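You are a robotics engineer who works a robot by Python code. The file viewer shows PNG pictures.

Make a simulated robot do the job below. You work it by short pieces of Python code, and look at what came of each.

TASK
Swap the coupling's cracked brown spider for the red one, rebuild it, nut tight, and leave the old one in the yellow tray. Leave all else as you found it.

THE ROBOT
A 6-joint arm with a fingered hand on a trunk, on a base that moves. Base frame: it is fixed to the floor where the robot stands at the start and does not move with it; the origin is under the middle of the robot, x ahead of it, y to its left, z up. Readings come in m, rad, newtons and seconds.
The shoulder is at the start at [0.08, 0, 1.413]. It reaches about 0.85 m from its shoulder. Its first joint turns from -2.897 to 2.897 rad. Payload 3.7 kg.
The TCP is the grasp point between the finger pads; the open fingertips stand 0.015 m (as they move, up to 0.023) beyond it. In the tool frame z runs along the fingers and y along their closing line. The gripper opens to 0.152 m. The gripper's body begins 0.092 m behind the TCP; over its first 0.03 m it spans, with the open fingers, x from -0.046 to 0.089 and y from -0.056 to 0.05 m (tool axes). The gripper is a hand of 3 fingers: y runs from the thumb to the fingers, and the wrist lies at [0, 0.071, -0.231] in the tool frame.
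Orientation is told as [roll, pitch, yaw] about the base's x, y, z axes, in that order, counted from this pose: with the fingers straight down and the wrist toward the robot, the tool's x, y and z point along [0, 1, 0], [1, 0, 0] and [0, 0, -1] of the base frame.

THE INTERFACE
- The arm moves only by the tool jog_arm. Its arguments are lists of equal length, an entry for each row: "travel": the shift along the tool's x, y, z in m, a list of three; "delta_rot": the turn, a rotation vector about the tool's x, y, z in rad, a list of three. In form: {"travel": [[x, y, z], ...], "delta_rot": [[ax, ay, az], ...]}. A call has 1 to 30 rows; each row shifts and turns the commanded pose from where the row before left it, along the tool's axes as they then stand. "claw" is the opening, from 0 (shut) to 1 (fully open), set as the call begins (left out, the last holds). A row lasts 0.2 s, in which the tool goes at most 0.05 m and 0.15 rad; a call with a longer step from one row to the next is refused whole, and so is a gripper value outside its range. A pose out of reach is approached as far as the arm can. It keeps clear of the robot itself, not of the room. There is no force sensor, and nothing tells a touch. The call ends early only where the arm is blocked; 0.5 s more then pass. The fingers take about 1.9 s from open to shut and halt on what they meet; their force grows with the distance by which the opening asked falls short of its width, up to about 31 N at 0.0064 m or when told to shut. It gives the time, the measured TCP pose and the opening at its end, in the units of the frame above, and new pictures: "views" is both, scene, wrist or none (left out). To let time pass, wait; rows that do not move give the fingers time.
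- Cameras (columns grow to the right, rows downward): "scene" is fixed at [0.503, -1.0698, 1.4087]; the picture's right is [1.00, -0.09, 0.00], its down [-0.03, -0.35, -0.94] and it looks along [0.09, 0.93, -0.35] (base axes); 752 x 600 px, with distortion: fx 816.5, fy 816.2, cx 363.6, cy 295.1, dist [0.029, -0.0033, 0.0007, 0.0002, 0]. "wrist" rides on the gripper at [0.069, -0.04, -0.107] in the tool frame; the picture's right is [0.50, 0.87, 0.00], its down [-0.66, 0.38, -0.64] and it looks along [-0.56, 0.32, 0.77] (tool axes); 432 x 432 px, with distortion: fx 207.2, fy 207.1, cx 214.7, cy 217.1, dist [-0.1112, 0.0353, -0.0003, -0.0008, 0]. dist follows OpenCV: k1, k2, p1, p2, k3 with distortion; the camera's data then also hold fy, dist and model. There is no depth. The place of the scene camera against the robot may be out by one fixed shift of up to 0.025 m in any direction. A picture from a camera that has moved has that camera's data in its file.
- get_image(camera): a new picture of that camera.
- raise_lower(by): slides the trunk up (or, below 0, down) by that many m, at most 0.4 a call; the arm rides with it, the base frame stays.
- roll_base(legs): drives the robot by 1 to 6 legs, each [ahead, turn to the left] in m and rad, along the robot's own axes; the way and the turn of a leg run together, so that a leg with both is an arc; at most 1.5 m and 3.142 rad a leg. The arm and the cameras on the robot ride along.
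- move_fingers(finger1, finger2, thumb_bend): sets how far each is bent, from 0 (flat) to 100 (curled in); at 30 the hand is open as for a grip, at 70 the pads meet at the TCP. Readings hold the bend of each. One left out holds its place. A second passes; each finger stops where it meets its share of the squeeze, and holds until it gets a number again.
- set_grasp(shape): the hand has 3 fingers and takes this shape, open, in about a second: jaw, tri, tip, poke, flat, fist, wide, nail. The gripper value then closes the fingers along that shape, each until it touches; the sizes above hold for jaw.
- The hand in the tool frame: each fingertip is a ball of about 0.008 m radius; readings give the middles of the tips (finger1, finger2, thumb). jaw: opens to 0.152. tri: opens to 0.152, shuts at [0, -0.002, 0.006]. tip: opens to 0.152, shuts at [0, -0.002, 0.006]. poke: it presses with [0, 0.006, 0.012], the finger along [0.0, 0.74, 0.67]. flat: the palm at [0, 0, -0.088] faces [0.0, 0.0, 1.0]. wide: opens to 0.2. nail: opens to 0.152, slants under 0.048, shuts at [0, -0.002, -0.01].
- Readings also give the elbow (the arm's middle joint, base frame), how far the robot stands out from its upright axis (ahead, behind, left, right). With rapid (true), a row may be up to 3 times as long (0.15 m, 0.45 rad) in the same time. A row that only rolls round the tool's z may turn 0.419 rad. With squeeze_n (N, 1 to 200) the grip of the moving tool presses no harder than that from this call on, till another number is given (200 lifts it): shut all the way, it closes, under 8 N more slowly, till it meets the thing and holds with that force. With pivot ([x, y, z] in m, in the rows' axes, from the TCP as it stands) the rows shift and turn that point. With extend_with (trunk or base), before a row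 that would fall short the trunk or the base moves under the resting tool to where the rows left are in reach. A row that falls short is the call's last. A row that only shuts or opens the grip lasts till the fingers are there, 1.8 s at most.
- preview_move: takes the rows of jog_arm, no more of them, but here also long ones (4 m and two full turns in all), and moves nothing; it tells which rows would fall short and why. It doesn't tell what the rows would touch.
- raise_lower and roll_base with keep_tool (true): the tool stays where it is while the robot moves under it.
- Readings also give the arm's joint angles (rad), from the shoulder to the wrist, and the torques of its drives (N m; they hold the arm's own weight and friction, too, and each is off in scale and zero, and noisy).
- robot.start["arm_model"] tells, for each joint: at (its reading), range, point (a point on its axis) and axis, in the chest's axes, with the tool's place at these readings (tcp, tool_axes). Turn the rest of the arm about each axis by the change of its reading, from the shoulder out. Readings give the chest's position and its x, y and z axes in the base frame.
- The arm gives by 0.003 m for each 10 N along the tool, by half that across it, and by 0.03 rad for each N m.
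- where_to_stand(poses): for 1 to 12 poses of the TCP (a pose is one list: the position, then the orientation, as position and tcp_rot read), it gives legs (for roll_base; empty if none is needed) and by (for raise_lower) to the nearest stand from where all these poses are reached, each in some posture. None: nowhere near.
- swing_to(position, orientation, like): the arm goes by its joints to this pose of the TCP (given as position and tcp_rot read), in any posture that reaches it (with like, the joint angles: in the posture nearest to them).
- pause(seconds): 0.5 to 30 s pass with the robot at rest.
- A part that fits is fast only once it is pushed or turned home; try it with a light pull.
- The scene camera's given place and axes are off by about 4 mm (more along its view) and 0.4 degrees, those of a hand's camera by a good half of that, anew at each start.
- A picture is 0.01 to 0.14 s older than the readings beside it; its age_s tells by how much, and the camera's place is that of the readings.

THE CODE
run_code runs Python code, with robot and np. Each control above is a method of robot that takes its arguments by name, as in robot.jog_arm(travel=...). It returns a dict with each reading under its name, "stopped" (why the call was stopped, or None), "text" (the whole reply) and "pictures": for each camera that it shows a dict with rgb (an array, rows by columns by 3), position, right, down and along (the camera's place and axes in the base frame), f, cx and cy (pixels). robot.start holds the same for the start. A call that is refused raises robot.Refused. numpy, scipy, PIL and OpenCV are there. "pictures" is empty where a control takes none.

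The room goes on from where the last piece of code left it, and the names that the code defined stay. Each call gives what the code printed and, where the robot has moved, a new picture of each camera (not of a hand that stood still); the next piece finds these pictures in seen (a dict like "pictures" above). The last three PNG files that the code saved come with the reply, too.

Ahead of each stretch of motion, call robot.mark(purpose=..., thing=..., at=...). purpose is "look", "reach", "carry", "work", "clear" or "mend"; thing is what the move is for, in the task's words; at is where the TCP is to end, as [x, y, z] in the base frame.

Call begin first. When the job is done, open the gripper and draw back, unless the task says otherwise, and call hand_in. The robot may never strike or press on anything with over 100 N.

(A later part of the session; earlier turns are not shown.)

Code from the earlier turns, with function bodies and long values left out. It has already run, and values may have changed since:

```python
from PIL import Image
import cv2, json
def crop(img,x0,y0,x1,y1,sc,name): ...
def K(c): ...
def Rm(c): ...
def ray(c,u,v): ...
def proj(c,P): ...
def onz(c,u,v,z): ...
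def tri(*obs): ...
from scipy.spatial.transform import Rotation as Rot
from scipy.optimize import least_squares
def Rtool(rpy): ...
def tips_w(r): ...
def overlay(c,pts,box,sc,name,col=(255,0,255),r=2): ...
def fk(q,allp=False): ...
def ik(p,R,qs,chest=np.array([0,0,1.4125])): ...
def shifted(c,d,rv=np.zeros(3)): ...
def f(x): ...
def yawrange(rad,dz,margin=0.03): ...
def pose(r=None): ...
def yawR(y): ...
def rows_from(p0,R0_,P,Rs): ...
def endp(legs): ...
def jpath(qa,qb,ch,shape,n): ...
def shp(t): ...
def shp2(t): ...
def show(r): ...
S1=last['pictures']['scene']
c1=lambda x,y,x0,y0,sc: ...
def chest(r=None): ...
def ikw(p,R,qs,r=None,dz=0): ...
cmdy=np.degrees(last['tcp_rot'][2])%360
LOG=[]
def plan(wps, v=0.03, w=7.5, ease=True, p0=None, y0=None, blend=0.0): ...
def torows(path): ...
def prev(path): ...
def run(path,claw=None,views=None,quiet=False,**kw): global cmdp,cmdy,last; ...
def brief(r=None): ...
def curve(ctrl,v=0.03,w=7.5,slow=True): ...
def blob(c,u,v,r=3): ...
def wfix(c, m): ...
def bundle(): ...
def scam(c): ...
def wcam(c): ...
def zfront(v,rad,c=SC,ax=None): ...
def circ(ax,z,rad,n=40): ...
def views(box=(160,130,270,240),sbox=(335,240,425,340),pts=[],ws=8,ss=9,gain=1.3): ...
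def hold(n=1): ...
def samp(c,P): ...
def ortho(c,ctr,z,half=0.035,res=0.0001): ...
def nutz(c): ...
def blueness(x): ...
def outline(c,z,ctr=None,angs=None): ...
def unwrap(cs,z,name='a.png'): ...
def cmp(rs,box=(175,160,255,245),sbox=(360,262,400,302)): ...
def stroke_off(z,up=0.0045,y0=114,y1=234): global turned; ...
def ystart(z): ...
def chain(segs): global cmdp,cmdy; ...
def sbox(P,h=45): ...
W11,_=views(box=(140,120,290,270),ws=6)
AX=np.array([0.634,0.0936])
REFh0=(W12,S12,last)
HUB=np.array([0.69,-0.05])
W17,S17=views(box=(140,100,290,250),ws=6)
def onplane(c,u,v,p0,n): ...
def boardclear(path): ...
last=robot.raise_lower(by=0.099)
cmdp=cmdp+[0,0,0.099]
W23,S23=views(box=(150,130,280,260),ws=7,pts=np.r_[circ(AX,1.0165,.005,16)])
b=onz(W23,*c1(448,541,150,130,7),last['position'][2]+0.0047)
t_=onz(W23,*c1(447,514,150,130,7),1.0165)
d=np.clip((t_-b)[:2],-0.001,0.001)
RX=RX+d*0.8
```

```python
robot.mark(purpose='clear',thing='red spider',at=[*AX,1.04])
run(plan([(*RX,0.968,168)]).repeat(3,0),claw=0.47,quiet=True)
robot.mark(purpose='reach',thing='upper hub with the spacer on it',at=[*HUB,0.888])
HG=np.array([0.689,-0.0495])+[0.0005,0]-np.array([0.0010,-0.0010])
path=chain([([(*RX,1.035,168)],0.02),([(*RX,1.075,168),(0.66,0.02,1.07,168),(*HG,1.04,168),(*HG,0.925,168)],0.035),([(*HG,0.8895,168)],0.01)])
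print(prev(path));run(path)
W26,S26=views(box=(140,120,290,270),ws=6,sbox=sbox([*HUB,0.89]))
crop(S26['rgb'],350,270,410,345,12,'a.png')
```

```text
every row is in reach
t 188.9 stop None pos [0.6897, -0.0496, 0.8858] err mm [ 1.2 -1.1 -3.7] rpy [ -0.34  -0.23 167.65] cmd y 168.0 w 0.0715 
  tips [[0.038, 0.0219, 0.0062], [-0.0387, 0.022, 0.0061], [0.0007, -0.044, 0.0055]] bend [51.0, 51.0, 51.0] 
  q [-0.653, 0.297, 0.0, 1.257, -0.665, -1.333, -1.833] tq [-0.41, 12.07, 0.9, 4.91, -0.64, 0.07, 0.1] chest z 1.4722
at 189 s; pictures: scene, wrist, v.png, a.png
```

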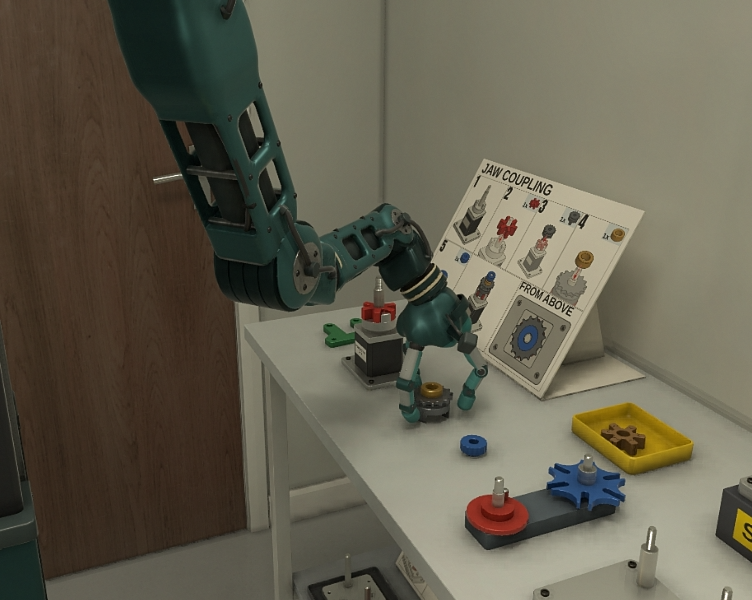

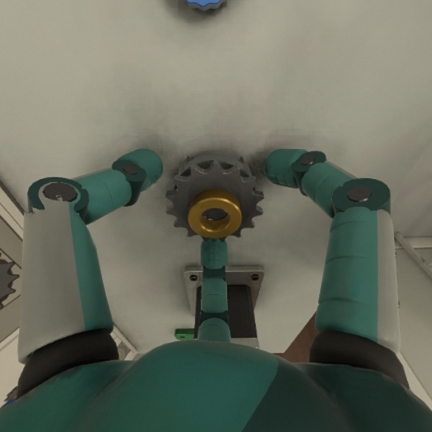

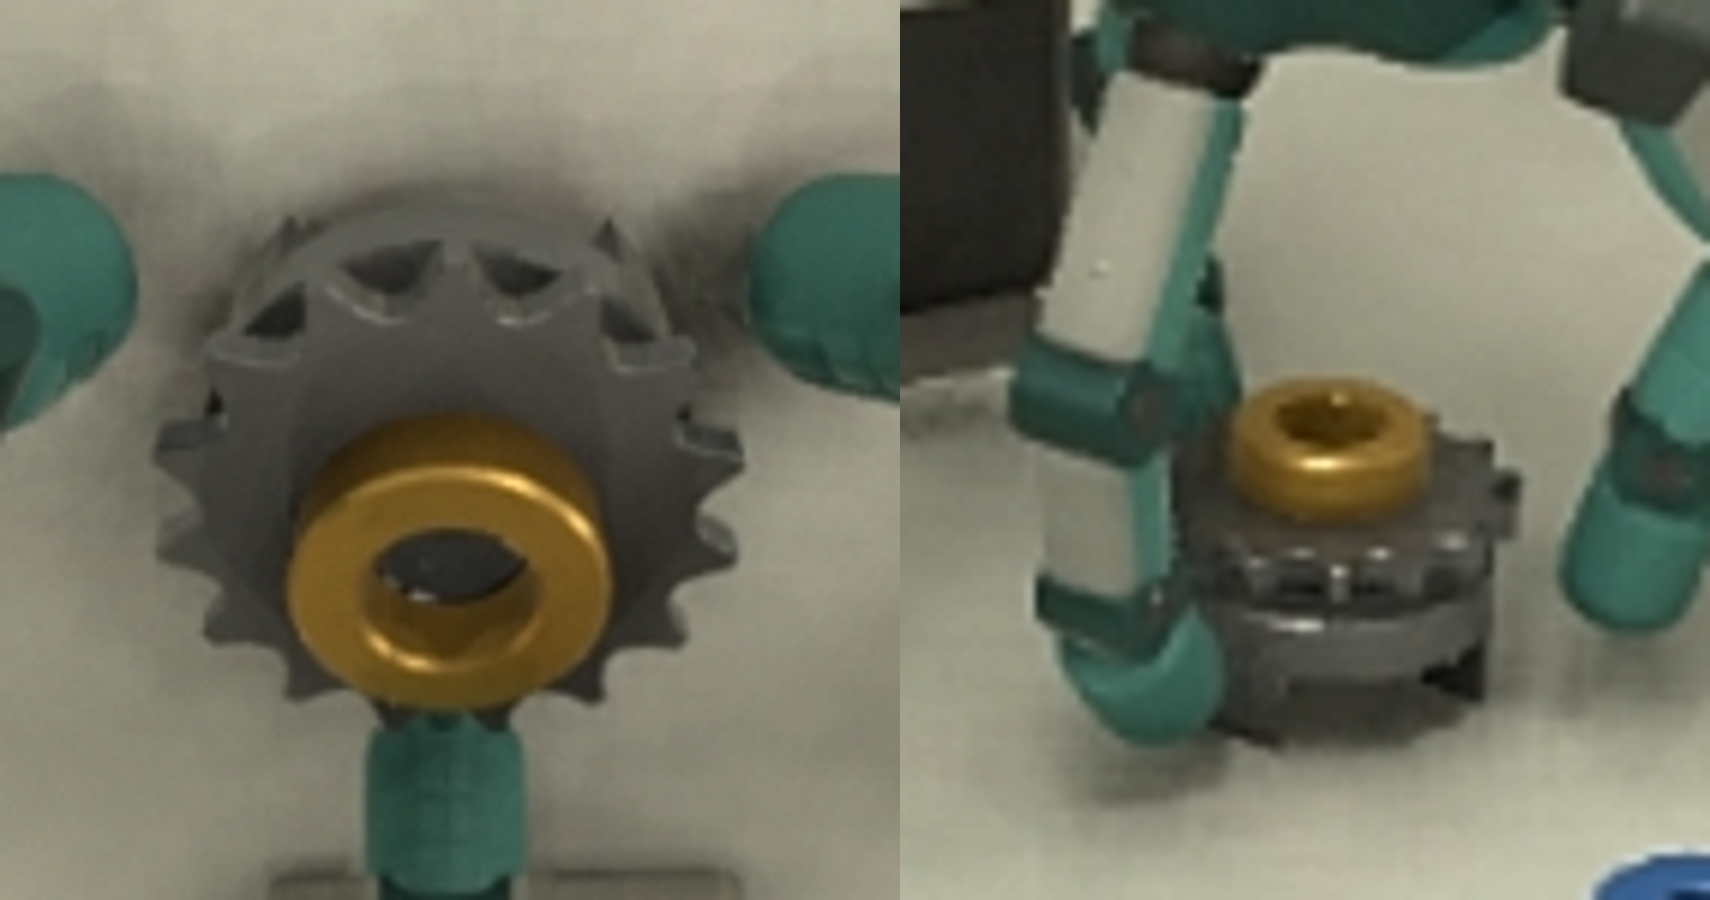

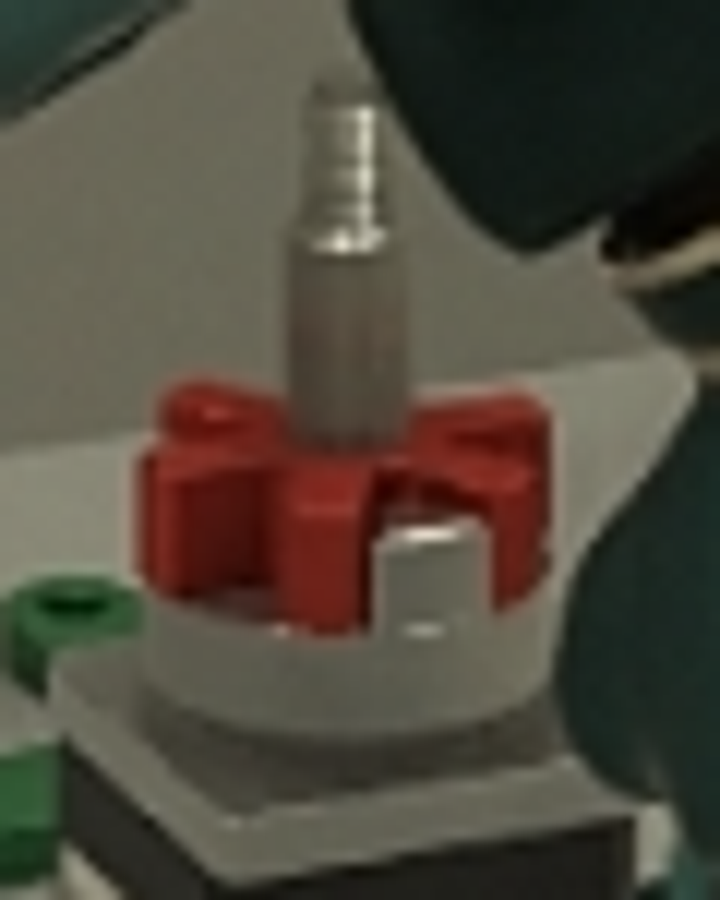

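```python
cmdp=cmdp+np.array([0.0013,-0.0012,-0.0023]);cmdy-=0.4;cmdt=np.array([-0.27,-0.25])
def RR_(y,t): return Rtool([0,0,0]) if False else Rot.from_rotvec(np.radians([t[0],t[1],0])).as_matrix()@yawR(y)
# rpy are about base x,y,z in that order, so the tilt read is before the yaw: turn it into a base-frame tilt
cmdt=(Rot.from_euler('z',168,degrees=True).as_matrix()@np.r_[cmdt,0])[:2]
def tilt_meas(r=None):
    R=Rtool((r or last)['tcp_rot']);zz=-R[:,2];return np.degrees([-zz[1],zz[0]])
print(cmdt,tilt_meas())
def torows(path,tilt=None):
    path=np.array(path,float);tilt=cmdt if tilt is None else np.array(tilt,float);n=len(path)
    return rows_from(cmdp,RR_(cmdy,cmdt),[a[:3] for a in path],[RR_(a[3],cmdt+(tilt-cmdt)*(i+1)/n) for i,a in enumerate(path)])
def run(path,claw=None,views=None,quiet=False,tilt=None,**kw):
    global cmdp,cmdy,cmdt,last
    T,D=torows(path,tilt)
    if claw is not None: kw['claw']=float(claw)
    if views: kw['views']=views
    last=robot.jog_arm(travel=T,delta_rot=D,**kw)
    cmdp=np.array(path[-1][:3]);cmdy=path[-1][3]
    if tilt is not None: cmdt=np.array(tilt,float)
    LOG.append((cmdp.copy(),cmdy,last))
    if not quiet or last['stopped']: brief();print('  tilt',tilt_meas().round(2),'cmd',cmdt.round(2))
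    return last
run(hold(),claw=0,squeeze_n=20)
if last['gripper_width']>0.056: last=robot.pause(seconds=0.6);brief()
W27,S27=views(box=(140,120,290,270),ws=6,sbox=sbox([*HUB,0.89]))
```

```text
[0.3161 0.1884] [0.3848 0.1503]
t 190.2 stop None pos [0.6897, -0.0495, 0.8856] err mm [-0.1  0.2 -1.6] rpy [ -0.34  -0.34 167.65] cmd y 167.6 w 0.0512 
  tips [[0.0299, 0.0179, 0.0053], [-0.0277, 0.0146, 0.0059], [0.0006, -0.0341, 0.0066]] bend [56.0, 58.0, 56.0] 
  q [-0.653, 0.297, 0.0, 1.257, -0.665, -1.333, -1.833] tq [-0.12, 12.09, 0.8, 5.31, -0.57, 0.12, 0.11] chest z 1.4722
  tilt [0.41 0.26] cmd [0.32 0.19]
at 190 s; pictures: scene, wrist, v.png
```

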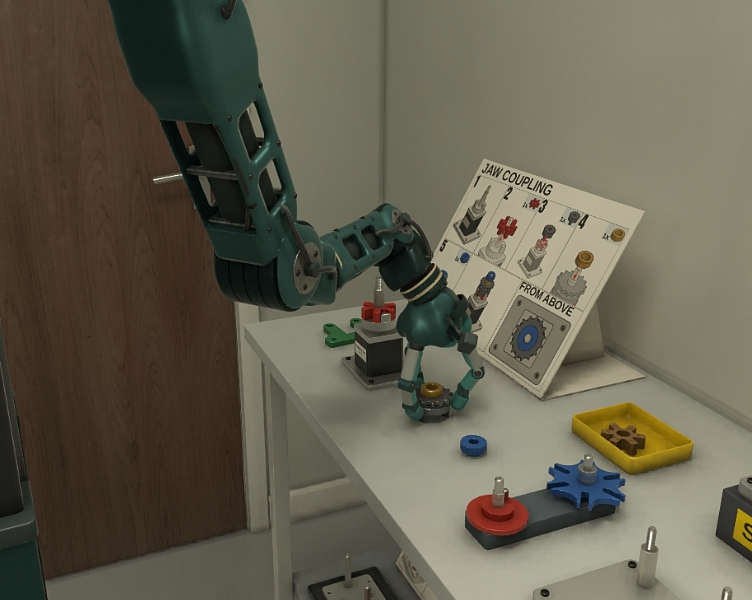

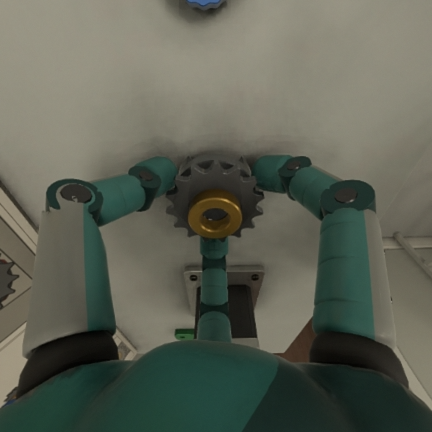

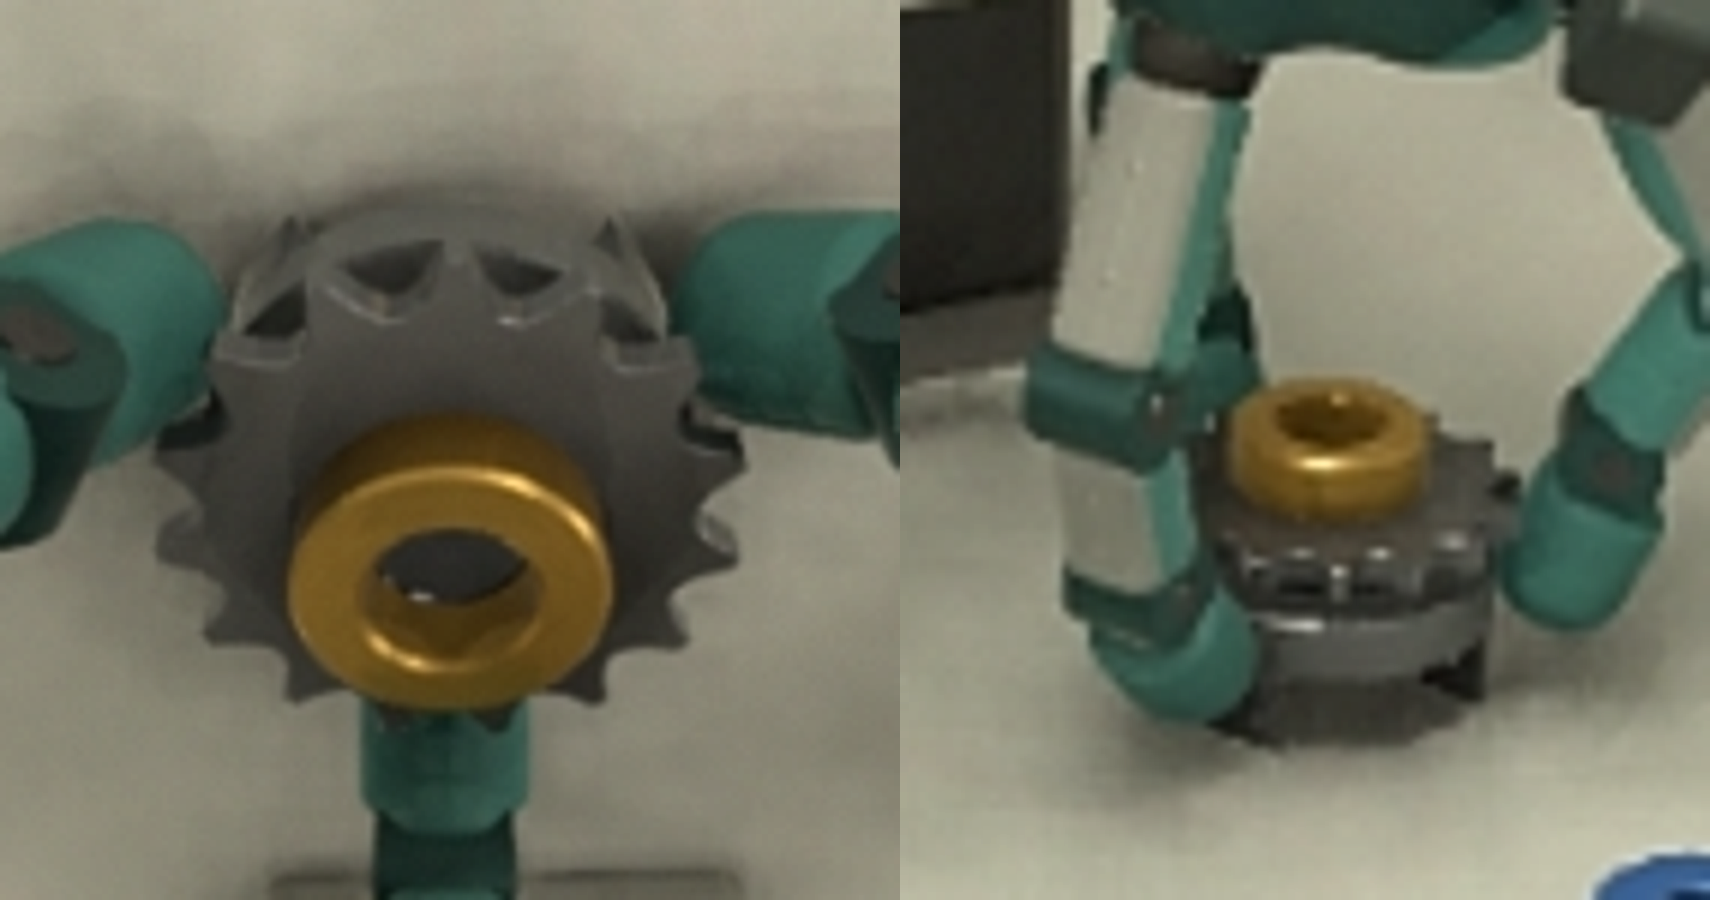

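```python
last=robot.pause(seconds=1.0);brief()
W28,S28=views(box=(140,120,290,270),ws=6,sbox=sbox([*HUB,0.89]))
```

```text
t 191.2 stop None pos [0.6905, -0.0495, 0.8855] err mm [ 0.7  0.2 -1.7] rpy [ -0.23  -0.34 167.65] cmd y 167.6 w 0.0496 
  tips [[0.0278, 0.016, 0.0066], [-0.0232, 0.0142, 0.0047], [-0.0001, -0.0318, 0.005]] bend [57.0, 60.0, 57.0] 
  q [-0.653, 0.297, 0.0, 1.255, -0.665, -1.332, -1.831] tq [0.21, 12.96, 0.72, 5.76, -0.84, 0.16, 0.1] chest z 1.4722
at 191 s; pictures: scene, wrist, v.png
```

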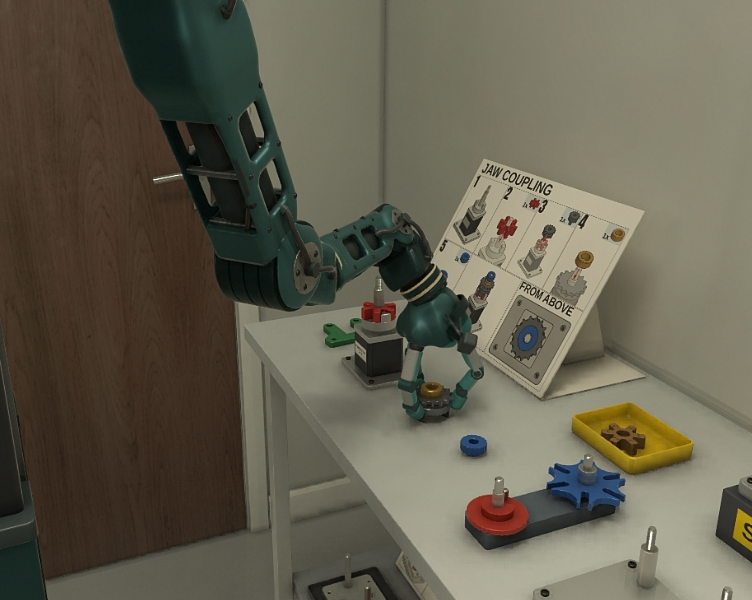

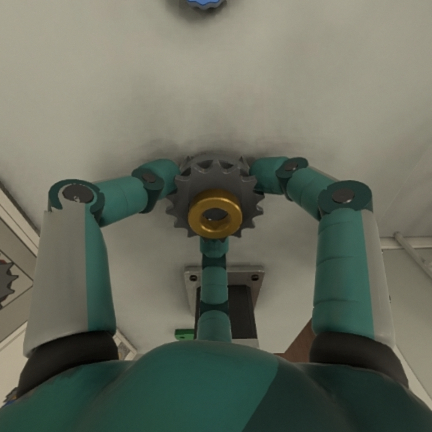

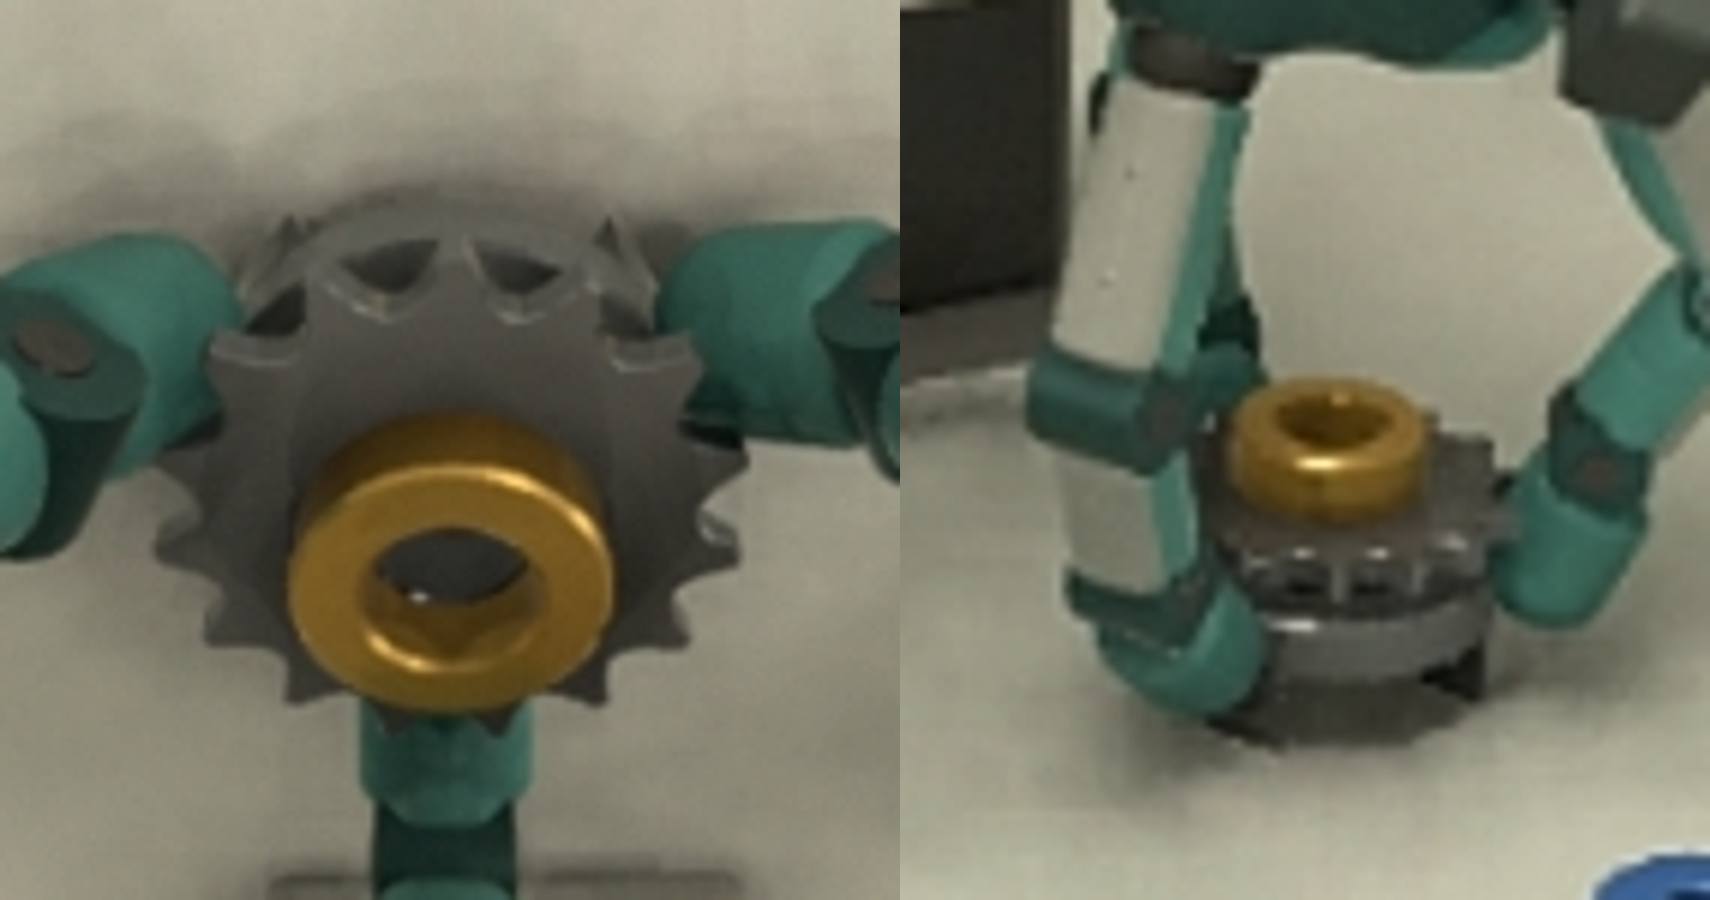

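```python
def fitteeth(c,tips,c0,z,fixz=True):
    # tips: (k, u, v) top outer corner of tooth k (k=0 nearest the camera)
    def f(x):
        zz=z if fixz else x[4]
        P=np.array([[x[0]+x[3]*np.cos(np.radians(x[2]+24*k)),x[1]+x[3]*np.sin(np.radians(x[2]+24*k)),zz] for k,_,_ in tips])
        return (proj(c,P)-np.array([[u,v] for _,u,v in tips])).ravel()
    r=least_squares(f,[c0[0],c0[1],288,0.0295]+([] if fixz else [z]),x_scale=[.001,.001,1,.001]+([] if fixz else [.001]));return r.x,np.abs(r.fun).max()
cv_=lambda L:[(k,*c1(x,y,140,120,6)) for k,x,y in L]
tA=cv_([(2,197,352),(3,151,437),(4,156,528),(5,203,609),(6,281,665),(-2,657,347),(-3,704,435),(-4,699,529),(-5,654,609),(-6,578,665)])
tB=cv_([(2,208,366),(3,154,462),(4,156,558),(5,205,641),(6,287,701),(-2,698,365),(-3,749,462),(-4,741,561),(-5,689,644),(-6,603,704)])
xa,ea=fitteeth(W11,tA,AX,0.9905);print(xa,ea)
for z in (0.893,0.894,0.895,0.896): print(z,fitteeth(W28,tB,HUB,z))
print(last['position'],W28['position'],W11['position'])
```

```text
[  0.6332   0.0955 288.1366   0.03  ] 1.446154183103829
0.893 (array([  0.6892,  -0.0501, 287.2387,   0.0303]), np.float64(0.9633544979161002))
0.894 (array([  0.6894,  -0.0508, 287.2387,   0.03  ]), np.float64(0.9633545002500341))
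0.895 (array([  0.6897,  -0.0516, 287.2387,   0.0297]), np.float64(0.9633545116768403))
0.896 (array([  0.6899,  -0.0523, 287.2387,   0.0294]), np.float64(0.9633545221077497))
[0.6905, -0.0495, 0.8855] [ 0.7132 -0.1244  0.9921] [0.6558 0.0185 1.0984]
at 191 s; pictures: none, as the robot has not moved
```

```python
HX=np.array([0.633,0.0962])
robot.mark(purpose='carry',thing='upper hub with the spacer on it',at=[*HX,0.982])
h0=cmdp[:2].copy()
path=chain([([(*h0,0.893,167.6)],0.003),([(*h0,0.91,167.6)],0.009),([(*h0,1.04,167.6),(0.66,0.02,1.082,168.3),(*HX,1.08,168.5),(*HX,1.055,168.5)],0.02),([(*HX,1.034,168.5)],0.006)])
print(len(path),prev(path));run(path)
W29,S29=views(box=(140,110,290,260),ws=6,sbox=(335,235,425,335))
```

```text
22 every row is in reach
t 196.1 stop None pos [0.6314, 0.0969, 1.0327] err mm [-1.6  0.7 -1.3] rpy [ -0.34  -0.17 168.68] cmd y 168.5 w 0.0495 
  tips [[0.0278, 0.016, 0.0066], [-0.0232, 0.0142, 0.0047], [-0.0001, -0.0318, 0.005]] bend [57.0, 60.0, 57.0] 
  q [-0.909, 0.672, 0.0, 1.175, -0.698, -1.709, -1.829] tq [0.22, 17.56, 0.96, 6.12, -0.84, 0.09, 0.09] chest z 1.4722
  tilt [0.37 0.1 ] cmd [0.32 0.19]
at 196 s; pictures: scene, wrist, v.png
```

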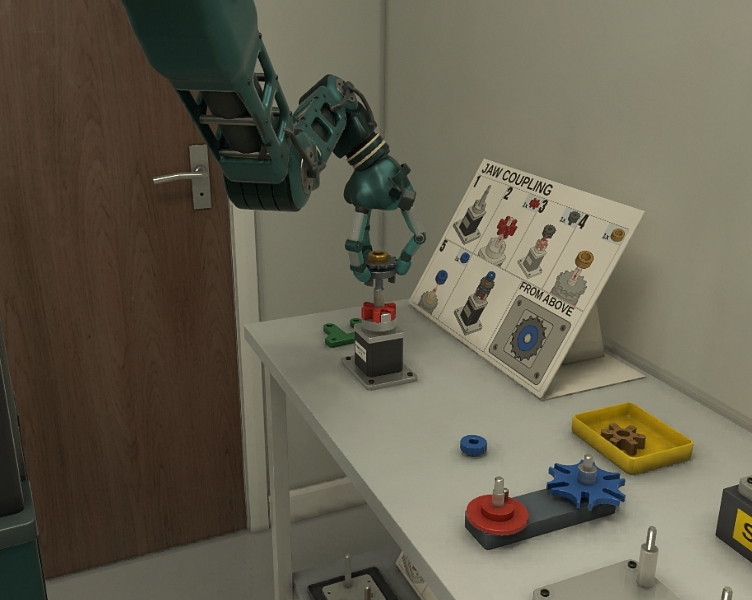

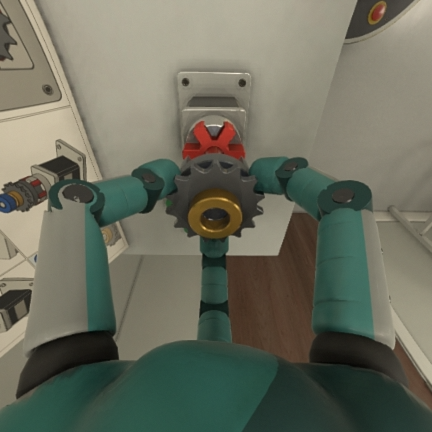

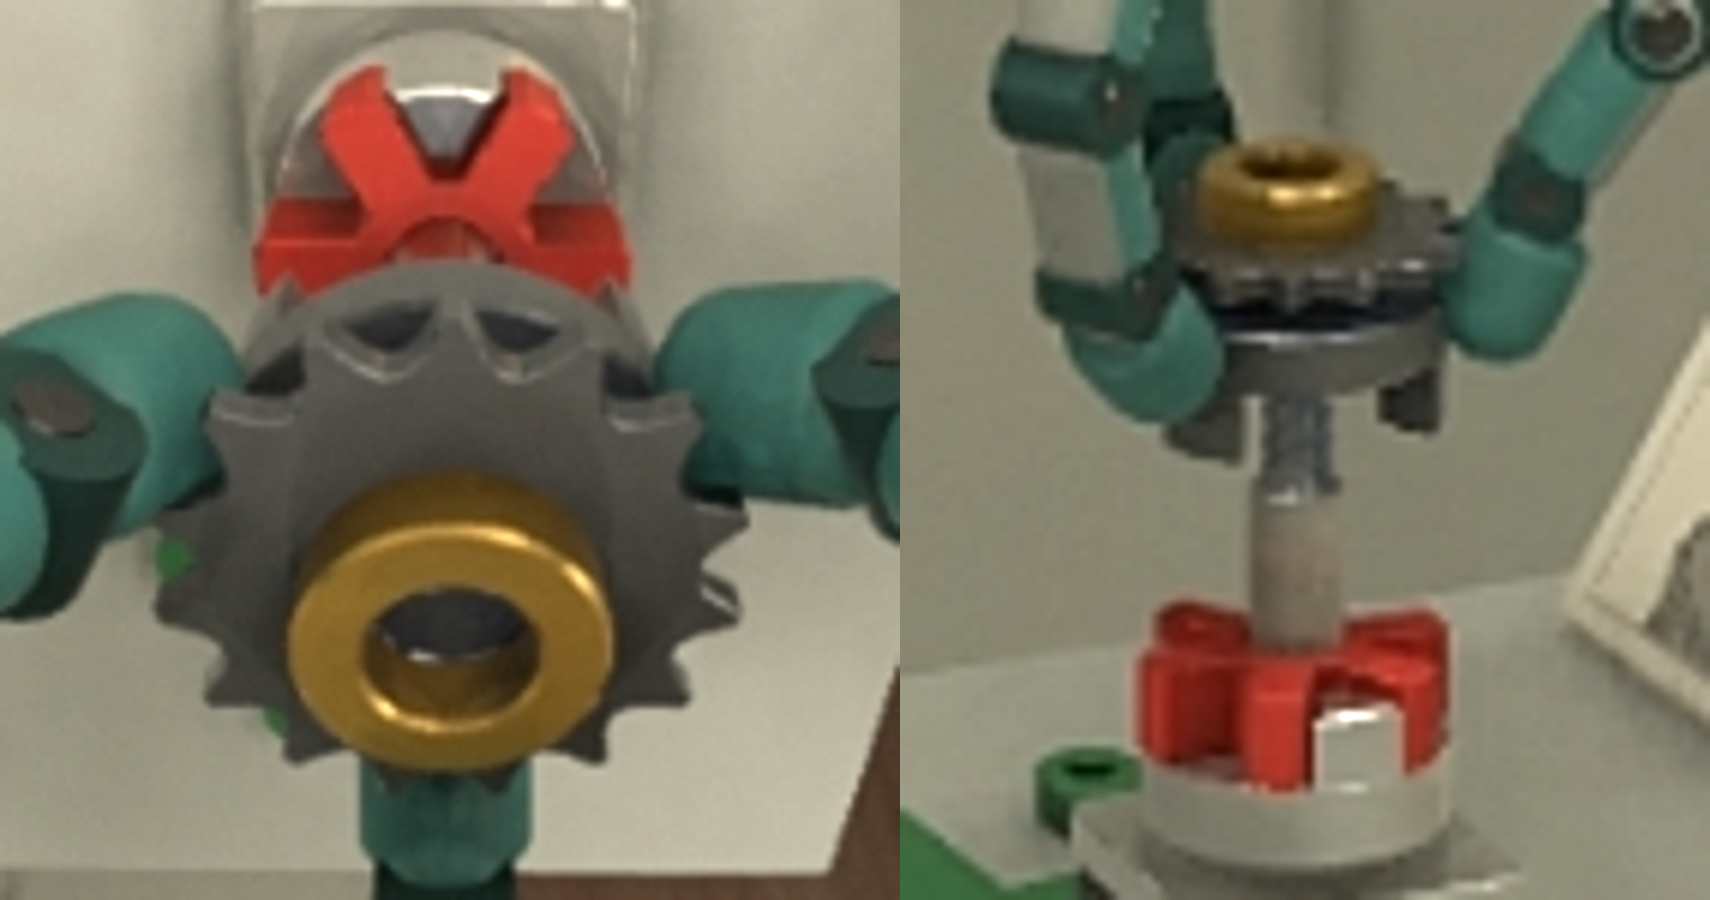

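```python
def brass_rows(c,x0=375,x1=383,y0=240,y1=305):
    im=c['rgb'].astype(float)[y0:y1,x0:x1];b=((im[...,0]-im[...,2])/(im.sum(2)+20)).mean(1)
    th=0.17;i=np.where(b>th)[0];i0,i1=i[0],i[-1]
    return y0+i0-(b[i0]-th)/(b[i0]-b[i0-1]),y0+i1+(b[i1]-th)/(b[i1]-b[i1+1])
Sref=REFh0[1]
a=brass_rows(S29,y1=275);b=brass_rows(S1,y0=280,y1=300);print(a,b)
dz=zfront(a[1],0.015)-zfront(b[1],0.015);print('lift',dz)
zs=0.9905+dz
tC=[(k,*c1(x,y,140,110,6)) for k,x,y in [(2,208,426),(3,154,522),(4,156,618),(5,205,701),(6,287,761),(-2,698,425),(-3,749,522),(-4,741,621),(-5,689,704),(-6,603,764)]]
print(zs,fitteeth(W29,tC,AX,zs))
im=np.hstack([ortho(W29,AX,0.970,0.04,0.0001),ortho(W17,AX,0.970,0.04,0.0001)]).copy()
for ox in (0,800):
    for rad in (82,266): cv2.circle(im,(400+ox,400),rad,(255,0,255),1)
Image.fromarray(np.clip(im*1.3,0,255).astype(np.uint8)).save('a.png')
```

```text
(np.float64(250.79770064484762), np.float64(262.5319643235602)) (np.float64(288.85504472207197), np.float64(295.8241079602524))
lift 0.051883082646436485
1.0423830826464364 (array([  0.6318,   0.0959, 288.3937,   0.0298]), np.float64(1.0101988892246538))
at 196 s; pictures: a.png
```

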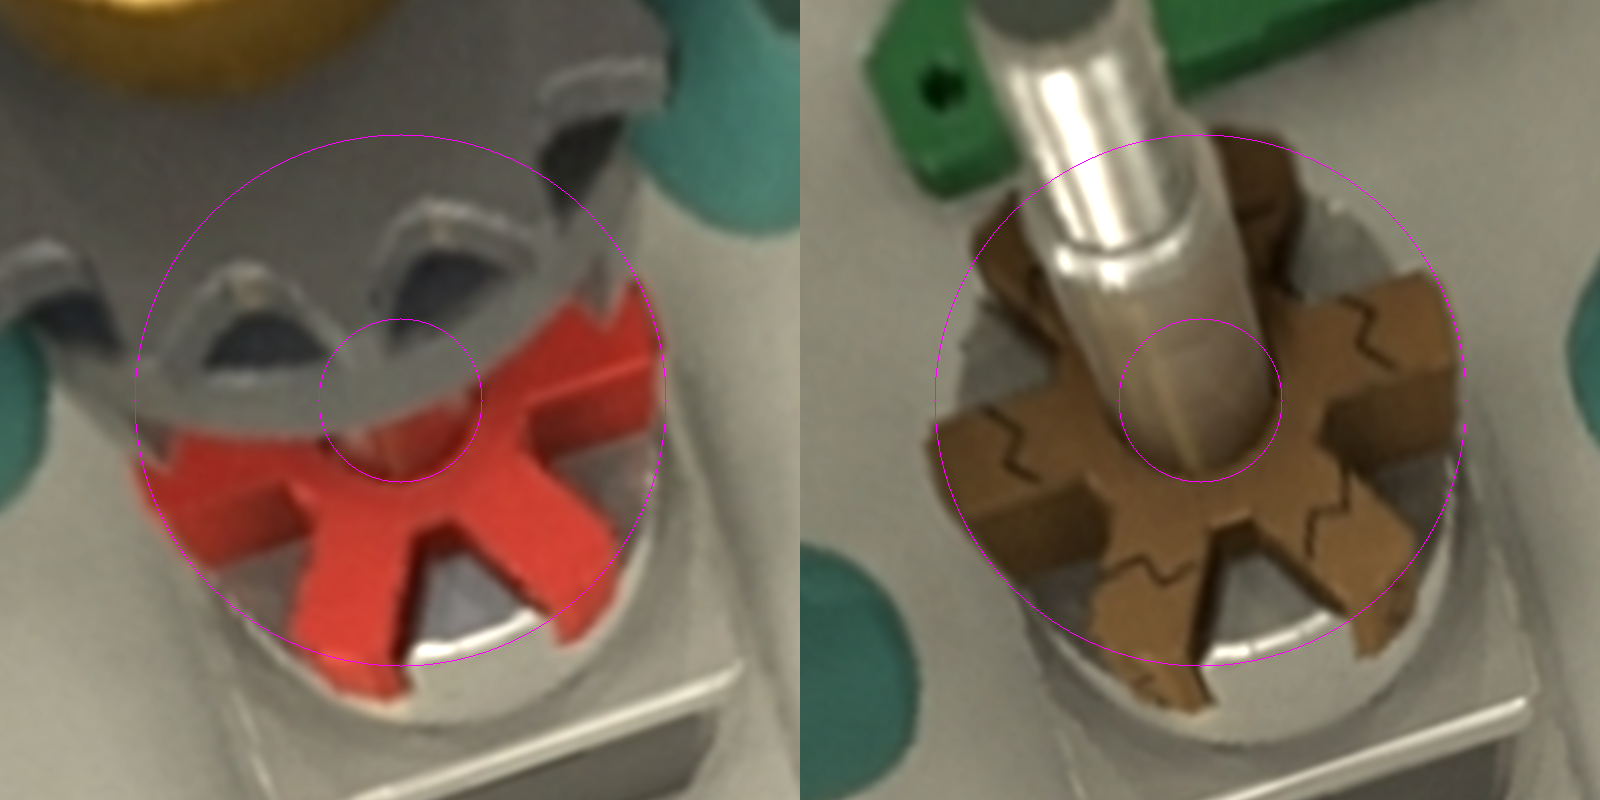

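```python
def mid(c,pts,x0,y0,sc,z): return np.mean([onz(c,*c1(*p_,x0,y0,sc),z) for p_ in pts],0)[:2]
j11=mid(W11,[(357,147),(503,145)],140,120,6,0.952);j29=mid(W29,[(386,67),(505,68)],140,110,6,0.952)
h29=fitteeth(W29,tC,AX,zs)[0][:2]
print(j11,j29,xa[:2]-j11,h29-j29,'needed',((xa[:2]-j11)-(h29-j29))*1000)
print('shaft top W11',onz(W11,*c1(428,678,140,120,6),1.0165),'spacer',onz(W11,*c1(430,547,140,120,6),1.0005),'spacer29',onz(W29,*c1(451,650,140,110,6),zs+0.01))
```

```text
[0.6411 0.0714] [0.6409 0.0711] [-0.0079  0.0242] [-0.0091  0.0248] needed [ 1.1975 -0.6169]
shaft top W11 [0.6328 0.0957 1.0165] spacer [0.6336 0.0931 1.0005] spacer29 [0.6321 0.0944 1.0524]
at 196 s; pictures: none, as the robot has not moved
```

```python
HX=HX+[0.0013,-0.0006]
run(plan([(*HX,1.031,168.4,0.003),(*HX,1.016,168.4,0.004),(*HX,1.0065,168.4,0.0025)]))
W30,S30=views(box=(140,110,290,260),ws=6)
```

```text
t 198.6 stop None pos [0.6327, 0.0961, 1.0072] err mm [-1.6  0.5  0.7] rpy [ -0.29  -0.17 168.68] cmd y 168.4 w 0.0495 
  tips [[0.0278, 0.016, 0.0066], [-0.0232, 0.0142, 0.0047], [-0.0001, -0.0318, 0.005]] bend [57.0, 60.0, 57.0] 
  q [-0.908, 0.661, 0.0, 1.091, -0.691, -1.635, -1.772] tq [0.02, 17.53, 0.9, 6.27, -0.86, 0.14, 0.12] chest z 1.4722
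  tilt [0.31 0.11] cmd [0.32 0.19]
at 199 s; pictures: scene, wrist, v.png
```

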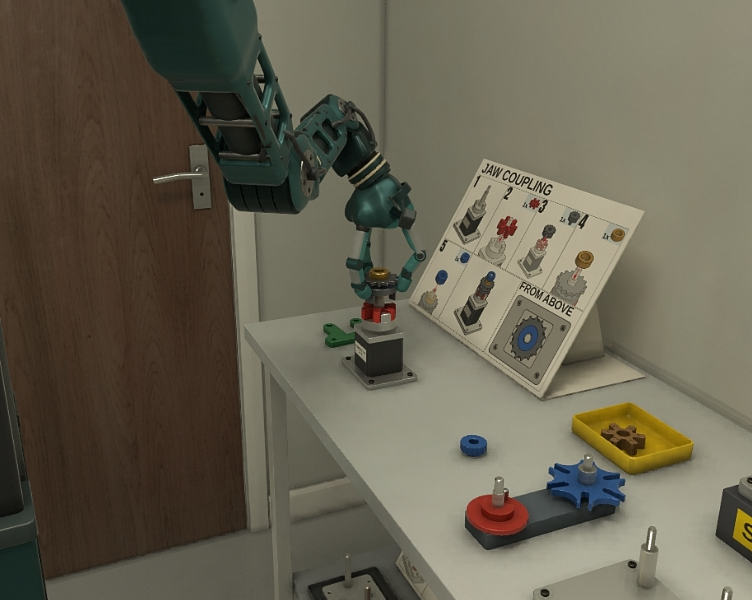

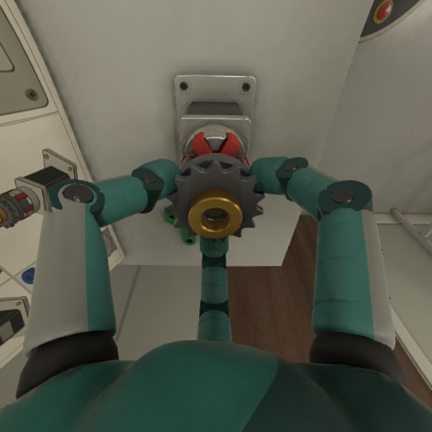

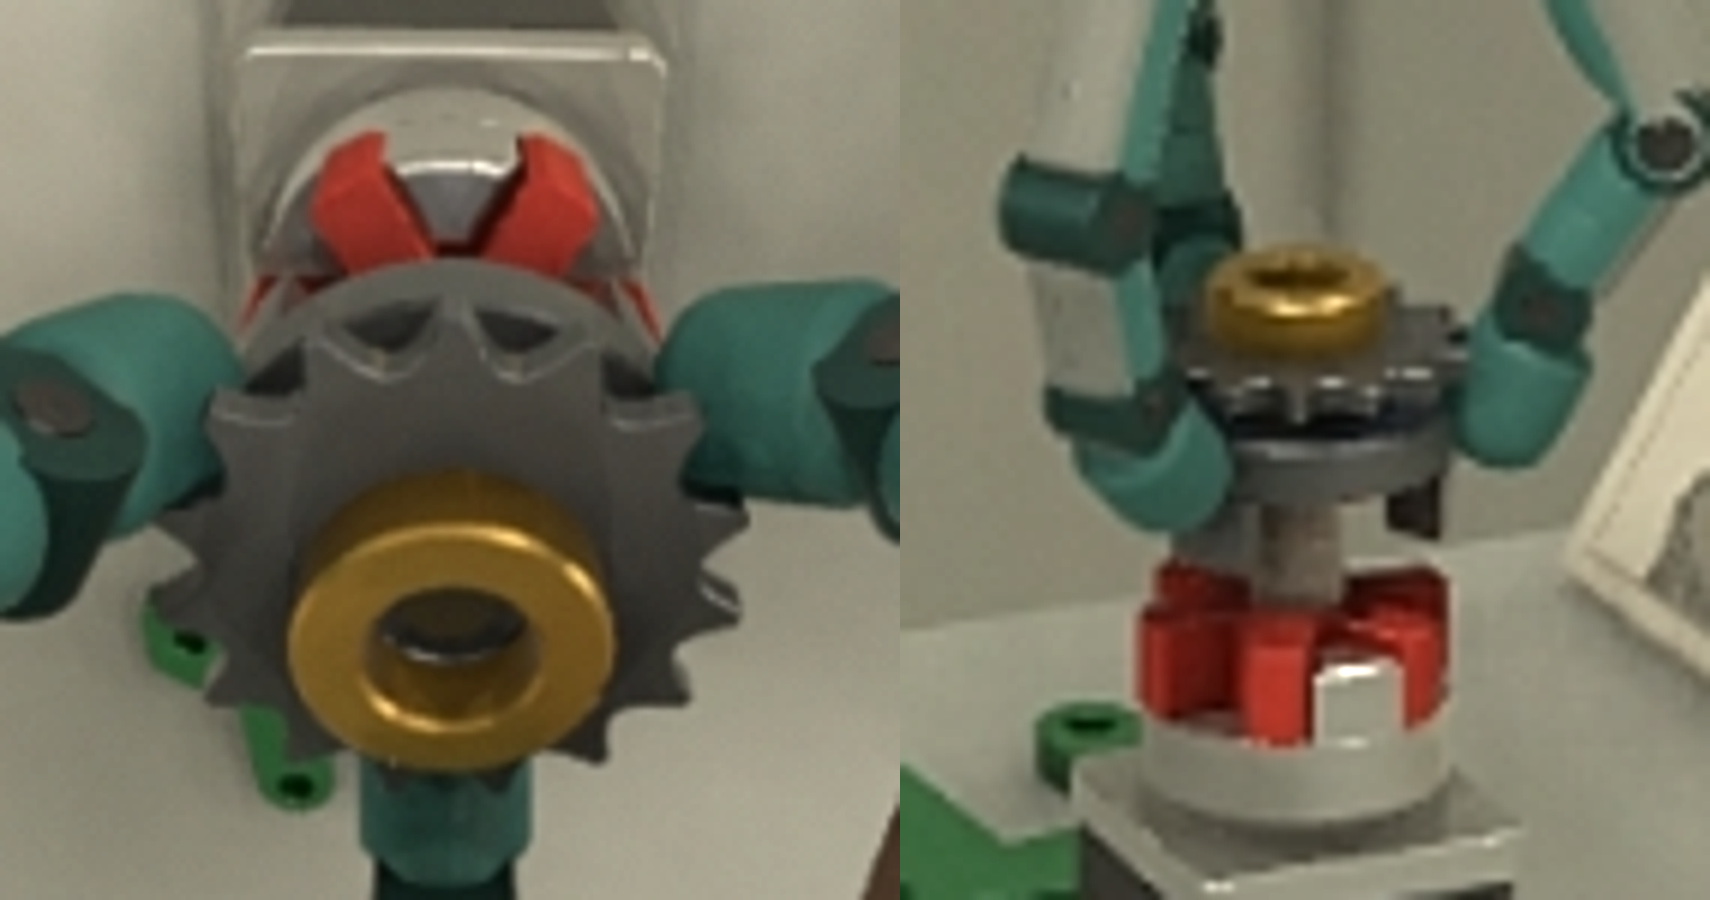

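```python
run(plan([(*HX,0.997,167.8,0.004),(*HX,0.989,167.8,0.002)]))
W31,S31=views(box=(140,110,290,260),ws=6)
```

```text
t 200.5 stop None pos [0.633, 0.0971, 0.989] err mm [-1.3  1.5  0. ] rpy [ -0.17  -0.23 168.16] cmd y 167.8 w 0.0495 
  tips [[0.0287, 0.0162, 0.0062], [-0.0232, 0.0142, 0.0047], [-0.0001, -0.0318, 0.005]] bend [57.0, 60.0, 57.0] 
  q [-0.908, 0.665, 0.0, 1.014, -0.691, -1.585, -1.717] tq [-0.02, 18.21, 0.78, 6.45, -0.77, 0.2, 0.17] chest z 1.4722
  tilt [0.22 0.19] cmd [0.32 0.19]
at 200 s; pictures: scene, wrist, v.png
```

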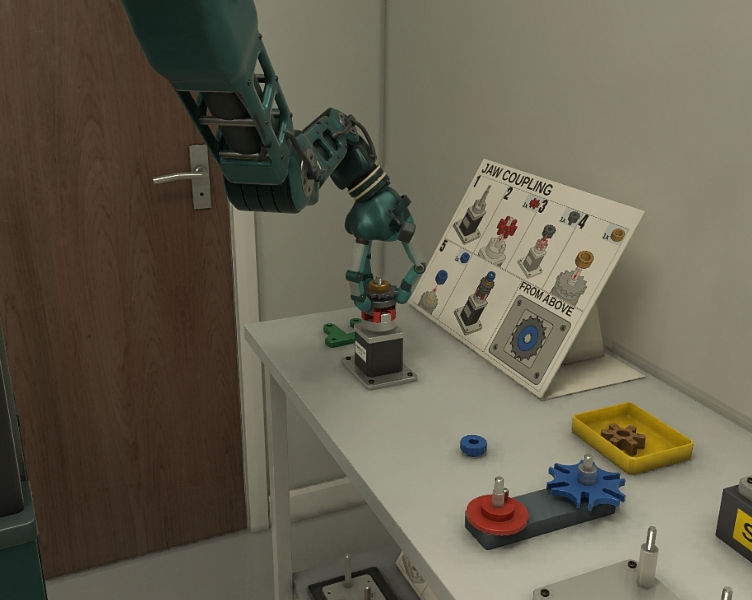

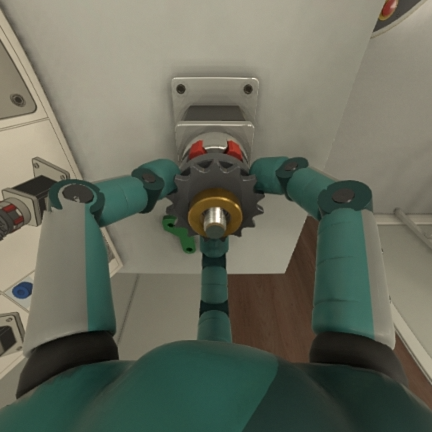

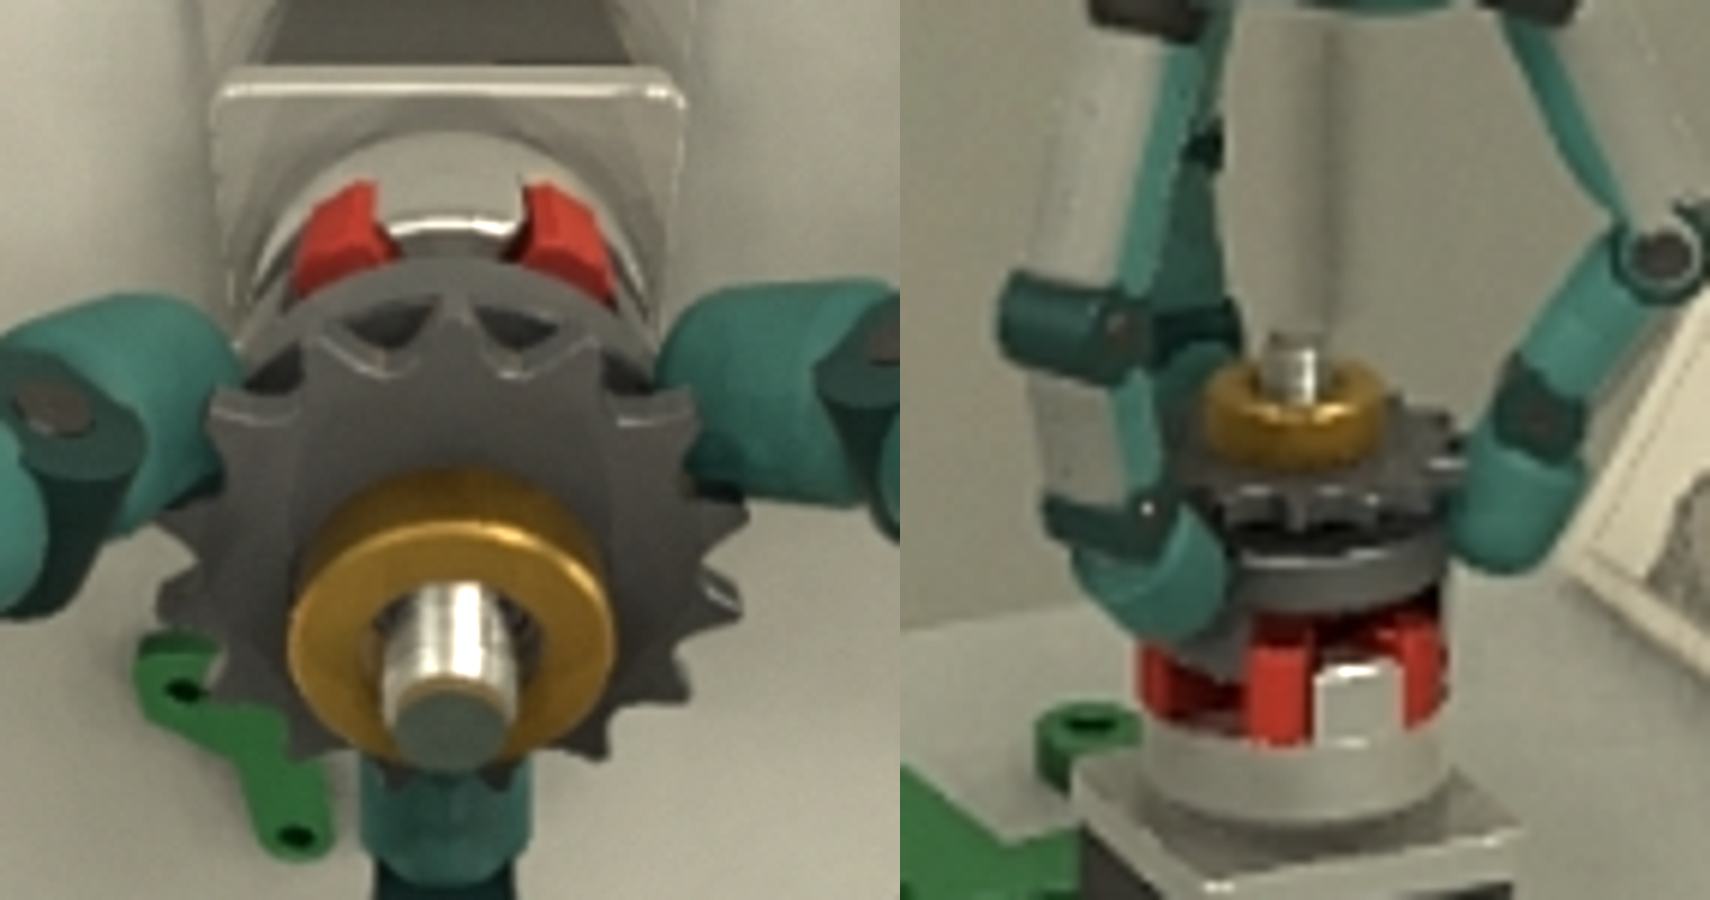

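```python
robot.mark(purpose='work',thing='upper hub',at=[*HX,0.981])
run(plan([(*HX,0.979,167.8,0.0025)]))
W32,S32=views(box=(140,110,290,260),ws=6)
print(brass_rows(S32,y0=280,y1=300),brass_rows(S1,y0=280,y1=300))
```

```text
t 201.8 stop None pos [0.6322, 0.0977, 0.9812] err mm [-2.1  2.1  2.2] rpy [ -0.29  -0.23 168.16] cmd y 167.8 w 0.0495 
  tips [[0.0286, 0.0168, 0.0055], [-0.0232, 0.0142, 0.0047], [-0.0001, -0.0318, 0.005]] bend [57.0, 60.0, 57.0] 
  q [-0.908, 0.67, 0.0, 0.976, -0.691, -1.559, -1.696] tq [-0.13, 15.06, 0.64, 4.9, -0.44, 0.3, 0.25] chest z 1.4732
  tilt [0.33 0.17] cmd [0.32 0.19]
(np.float64(287.2838154349361), np.float64(295.8277677411511)) (np.float64(288.85504472207197), np.float64(295.8241079602524))
at 202 s; pictures: scene, wrist, v.png
```

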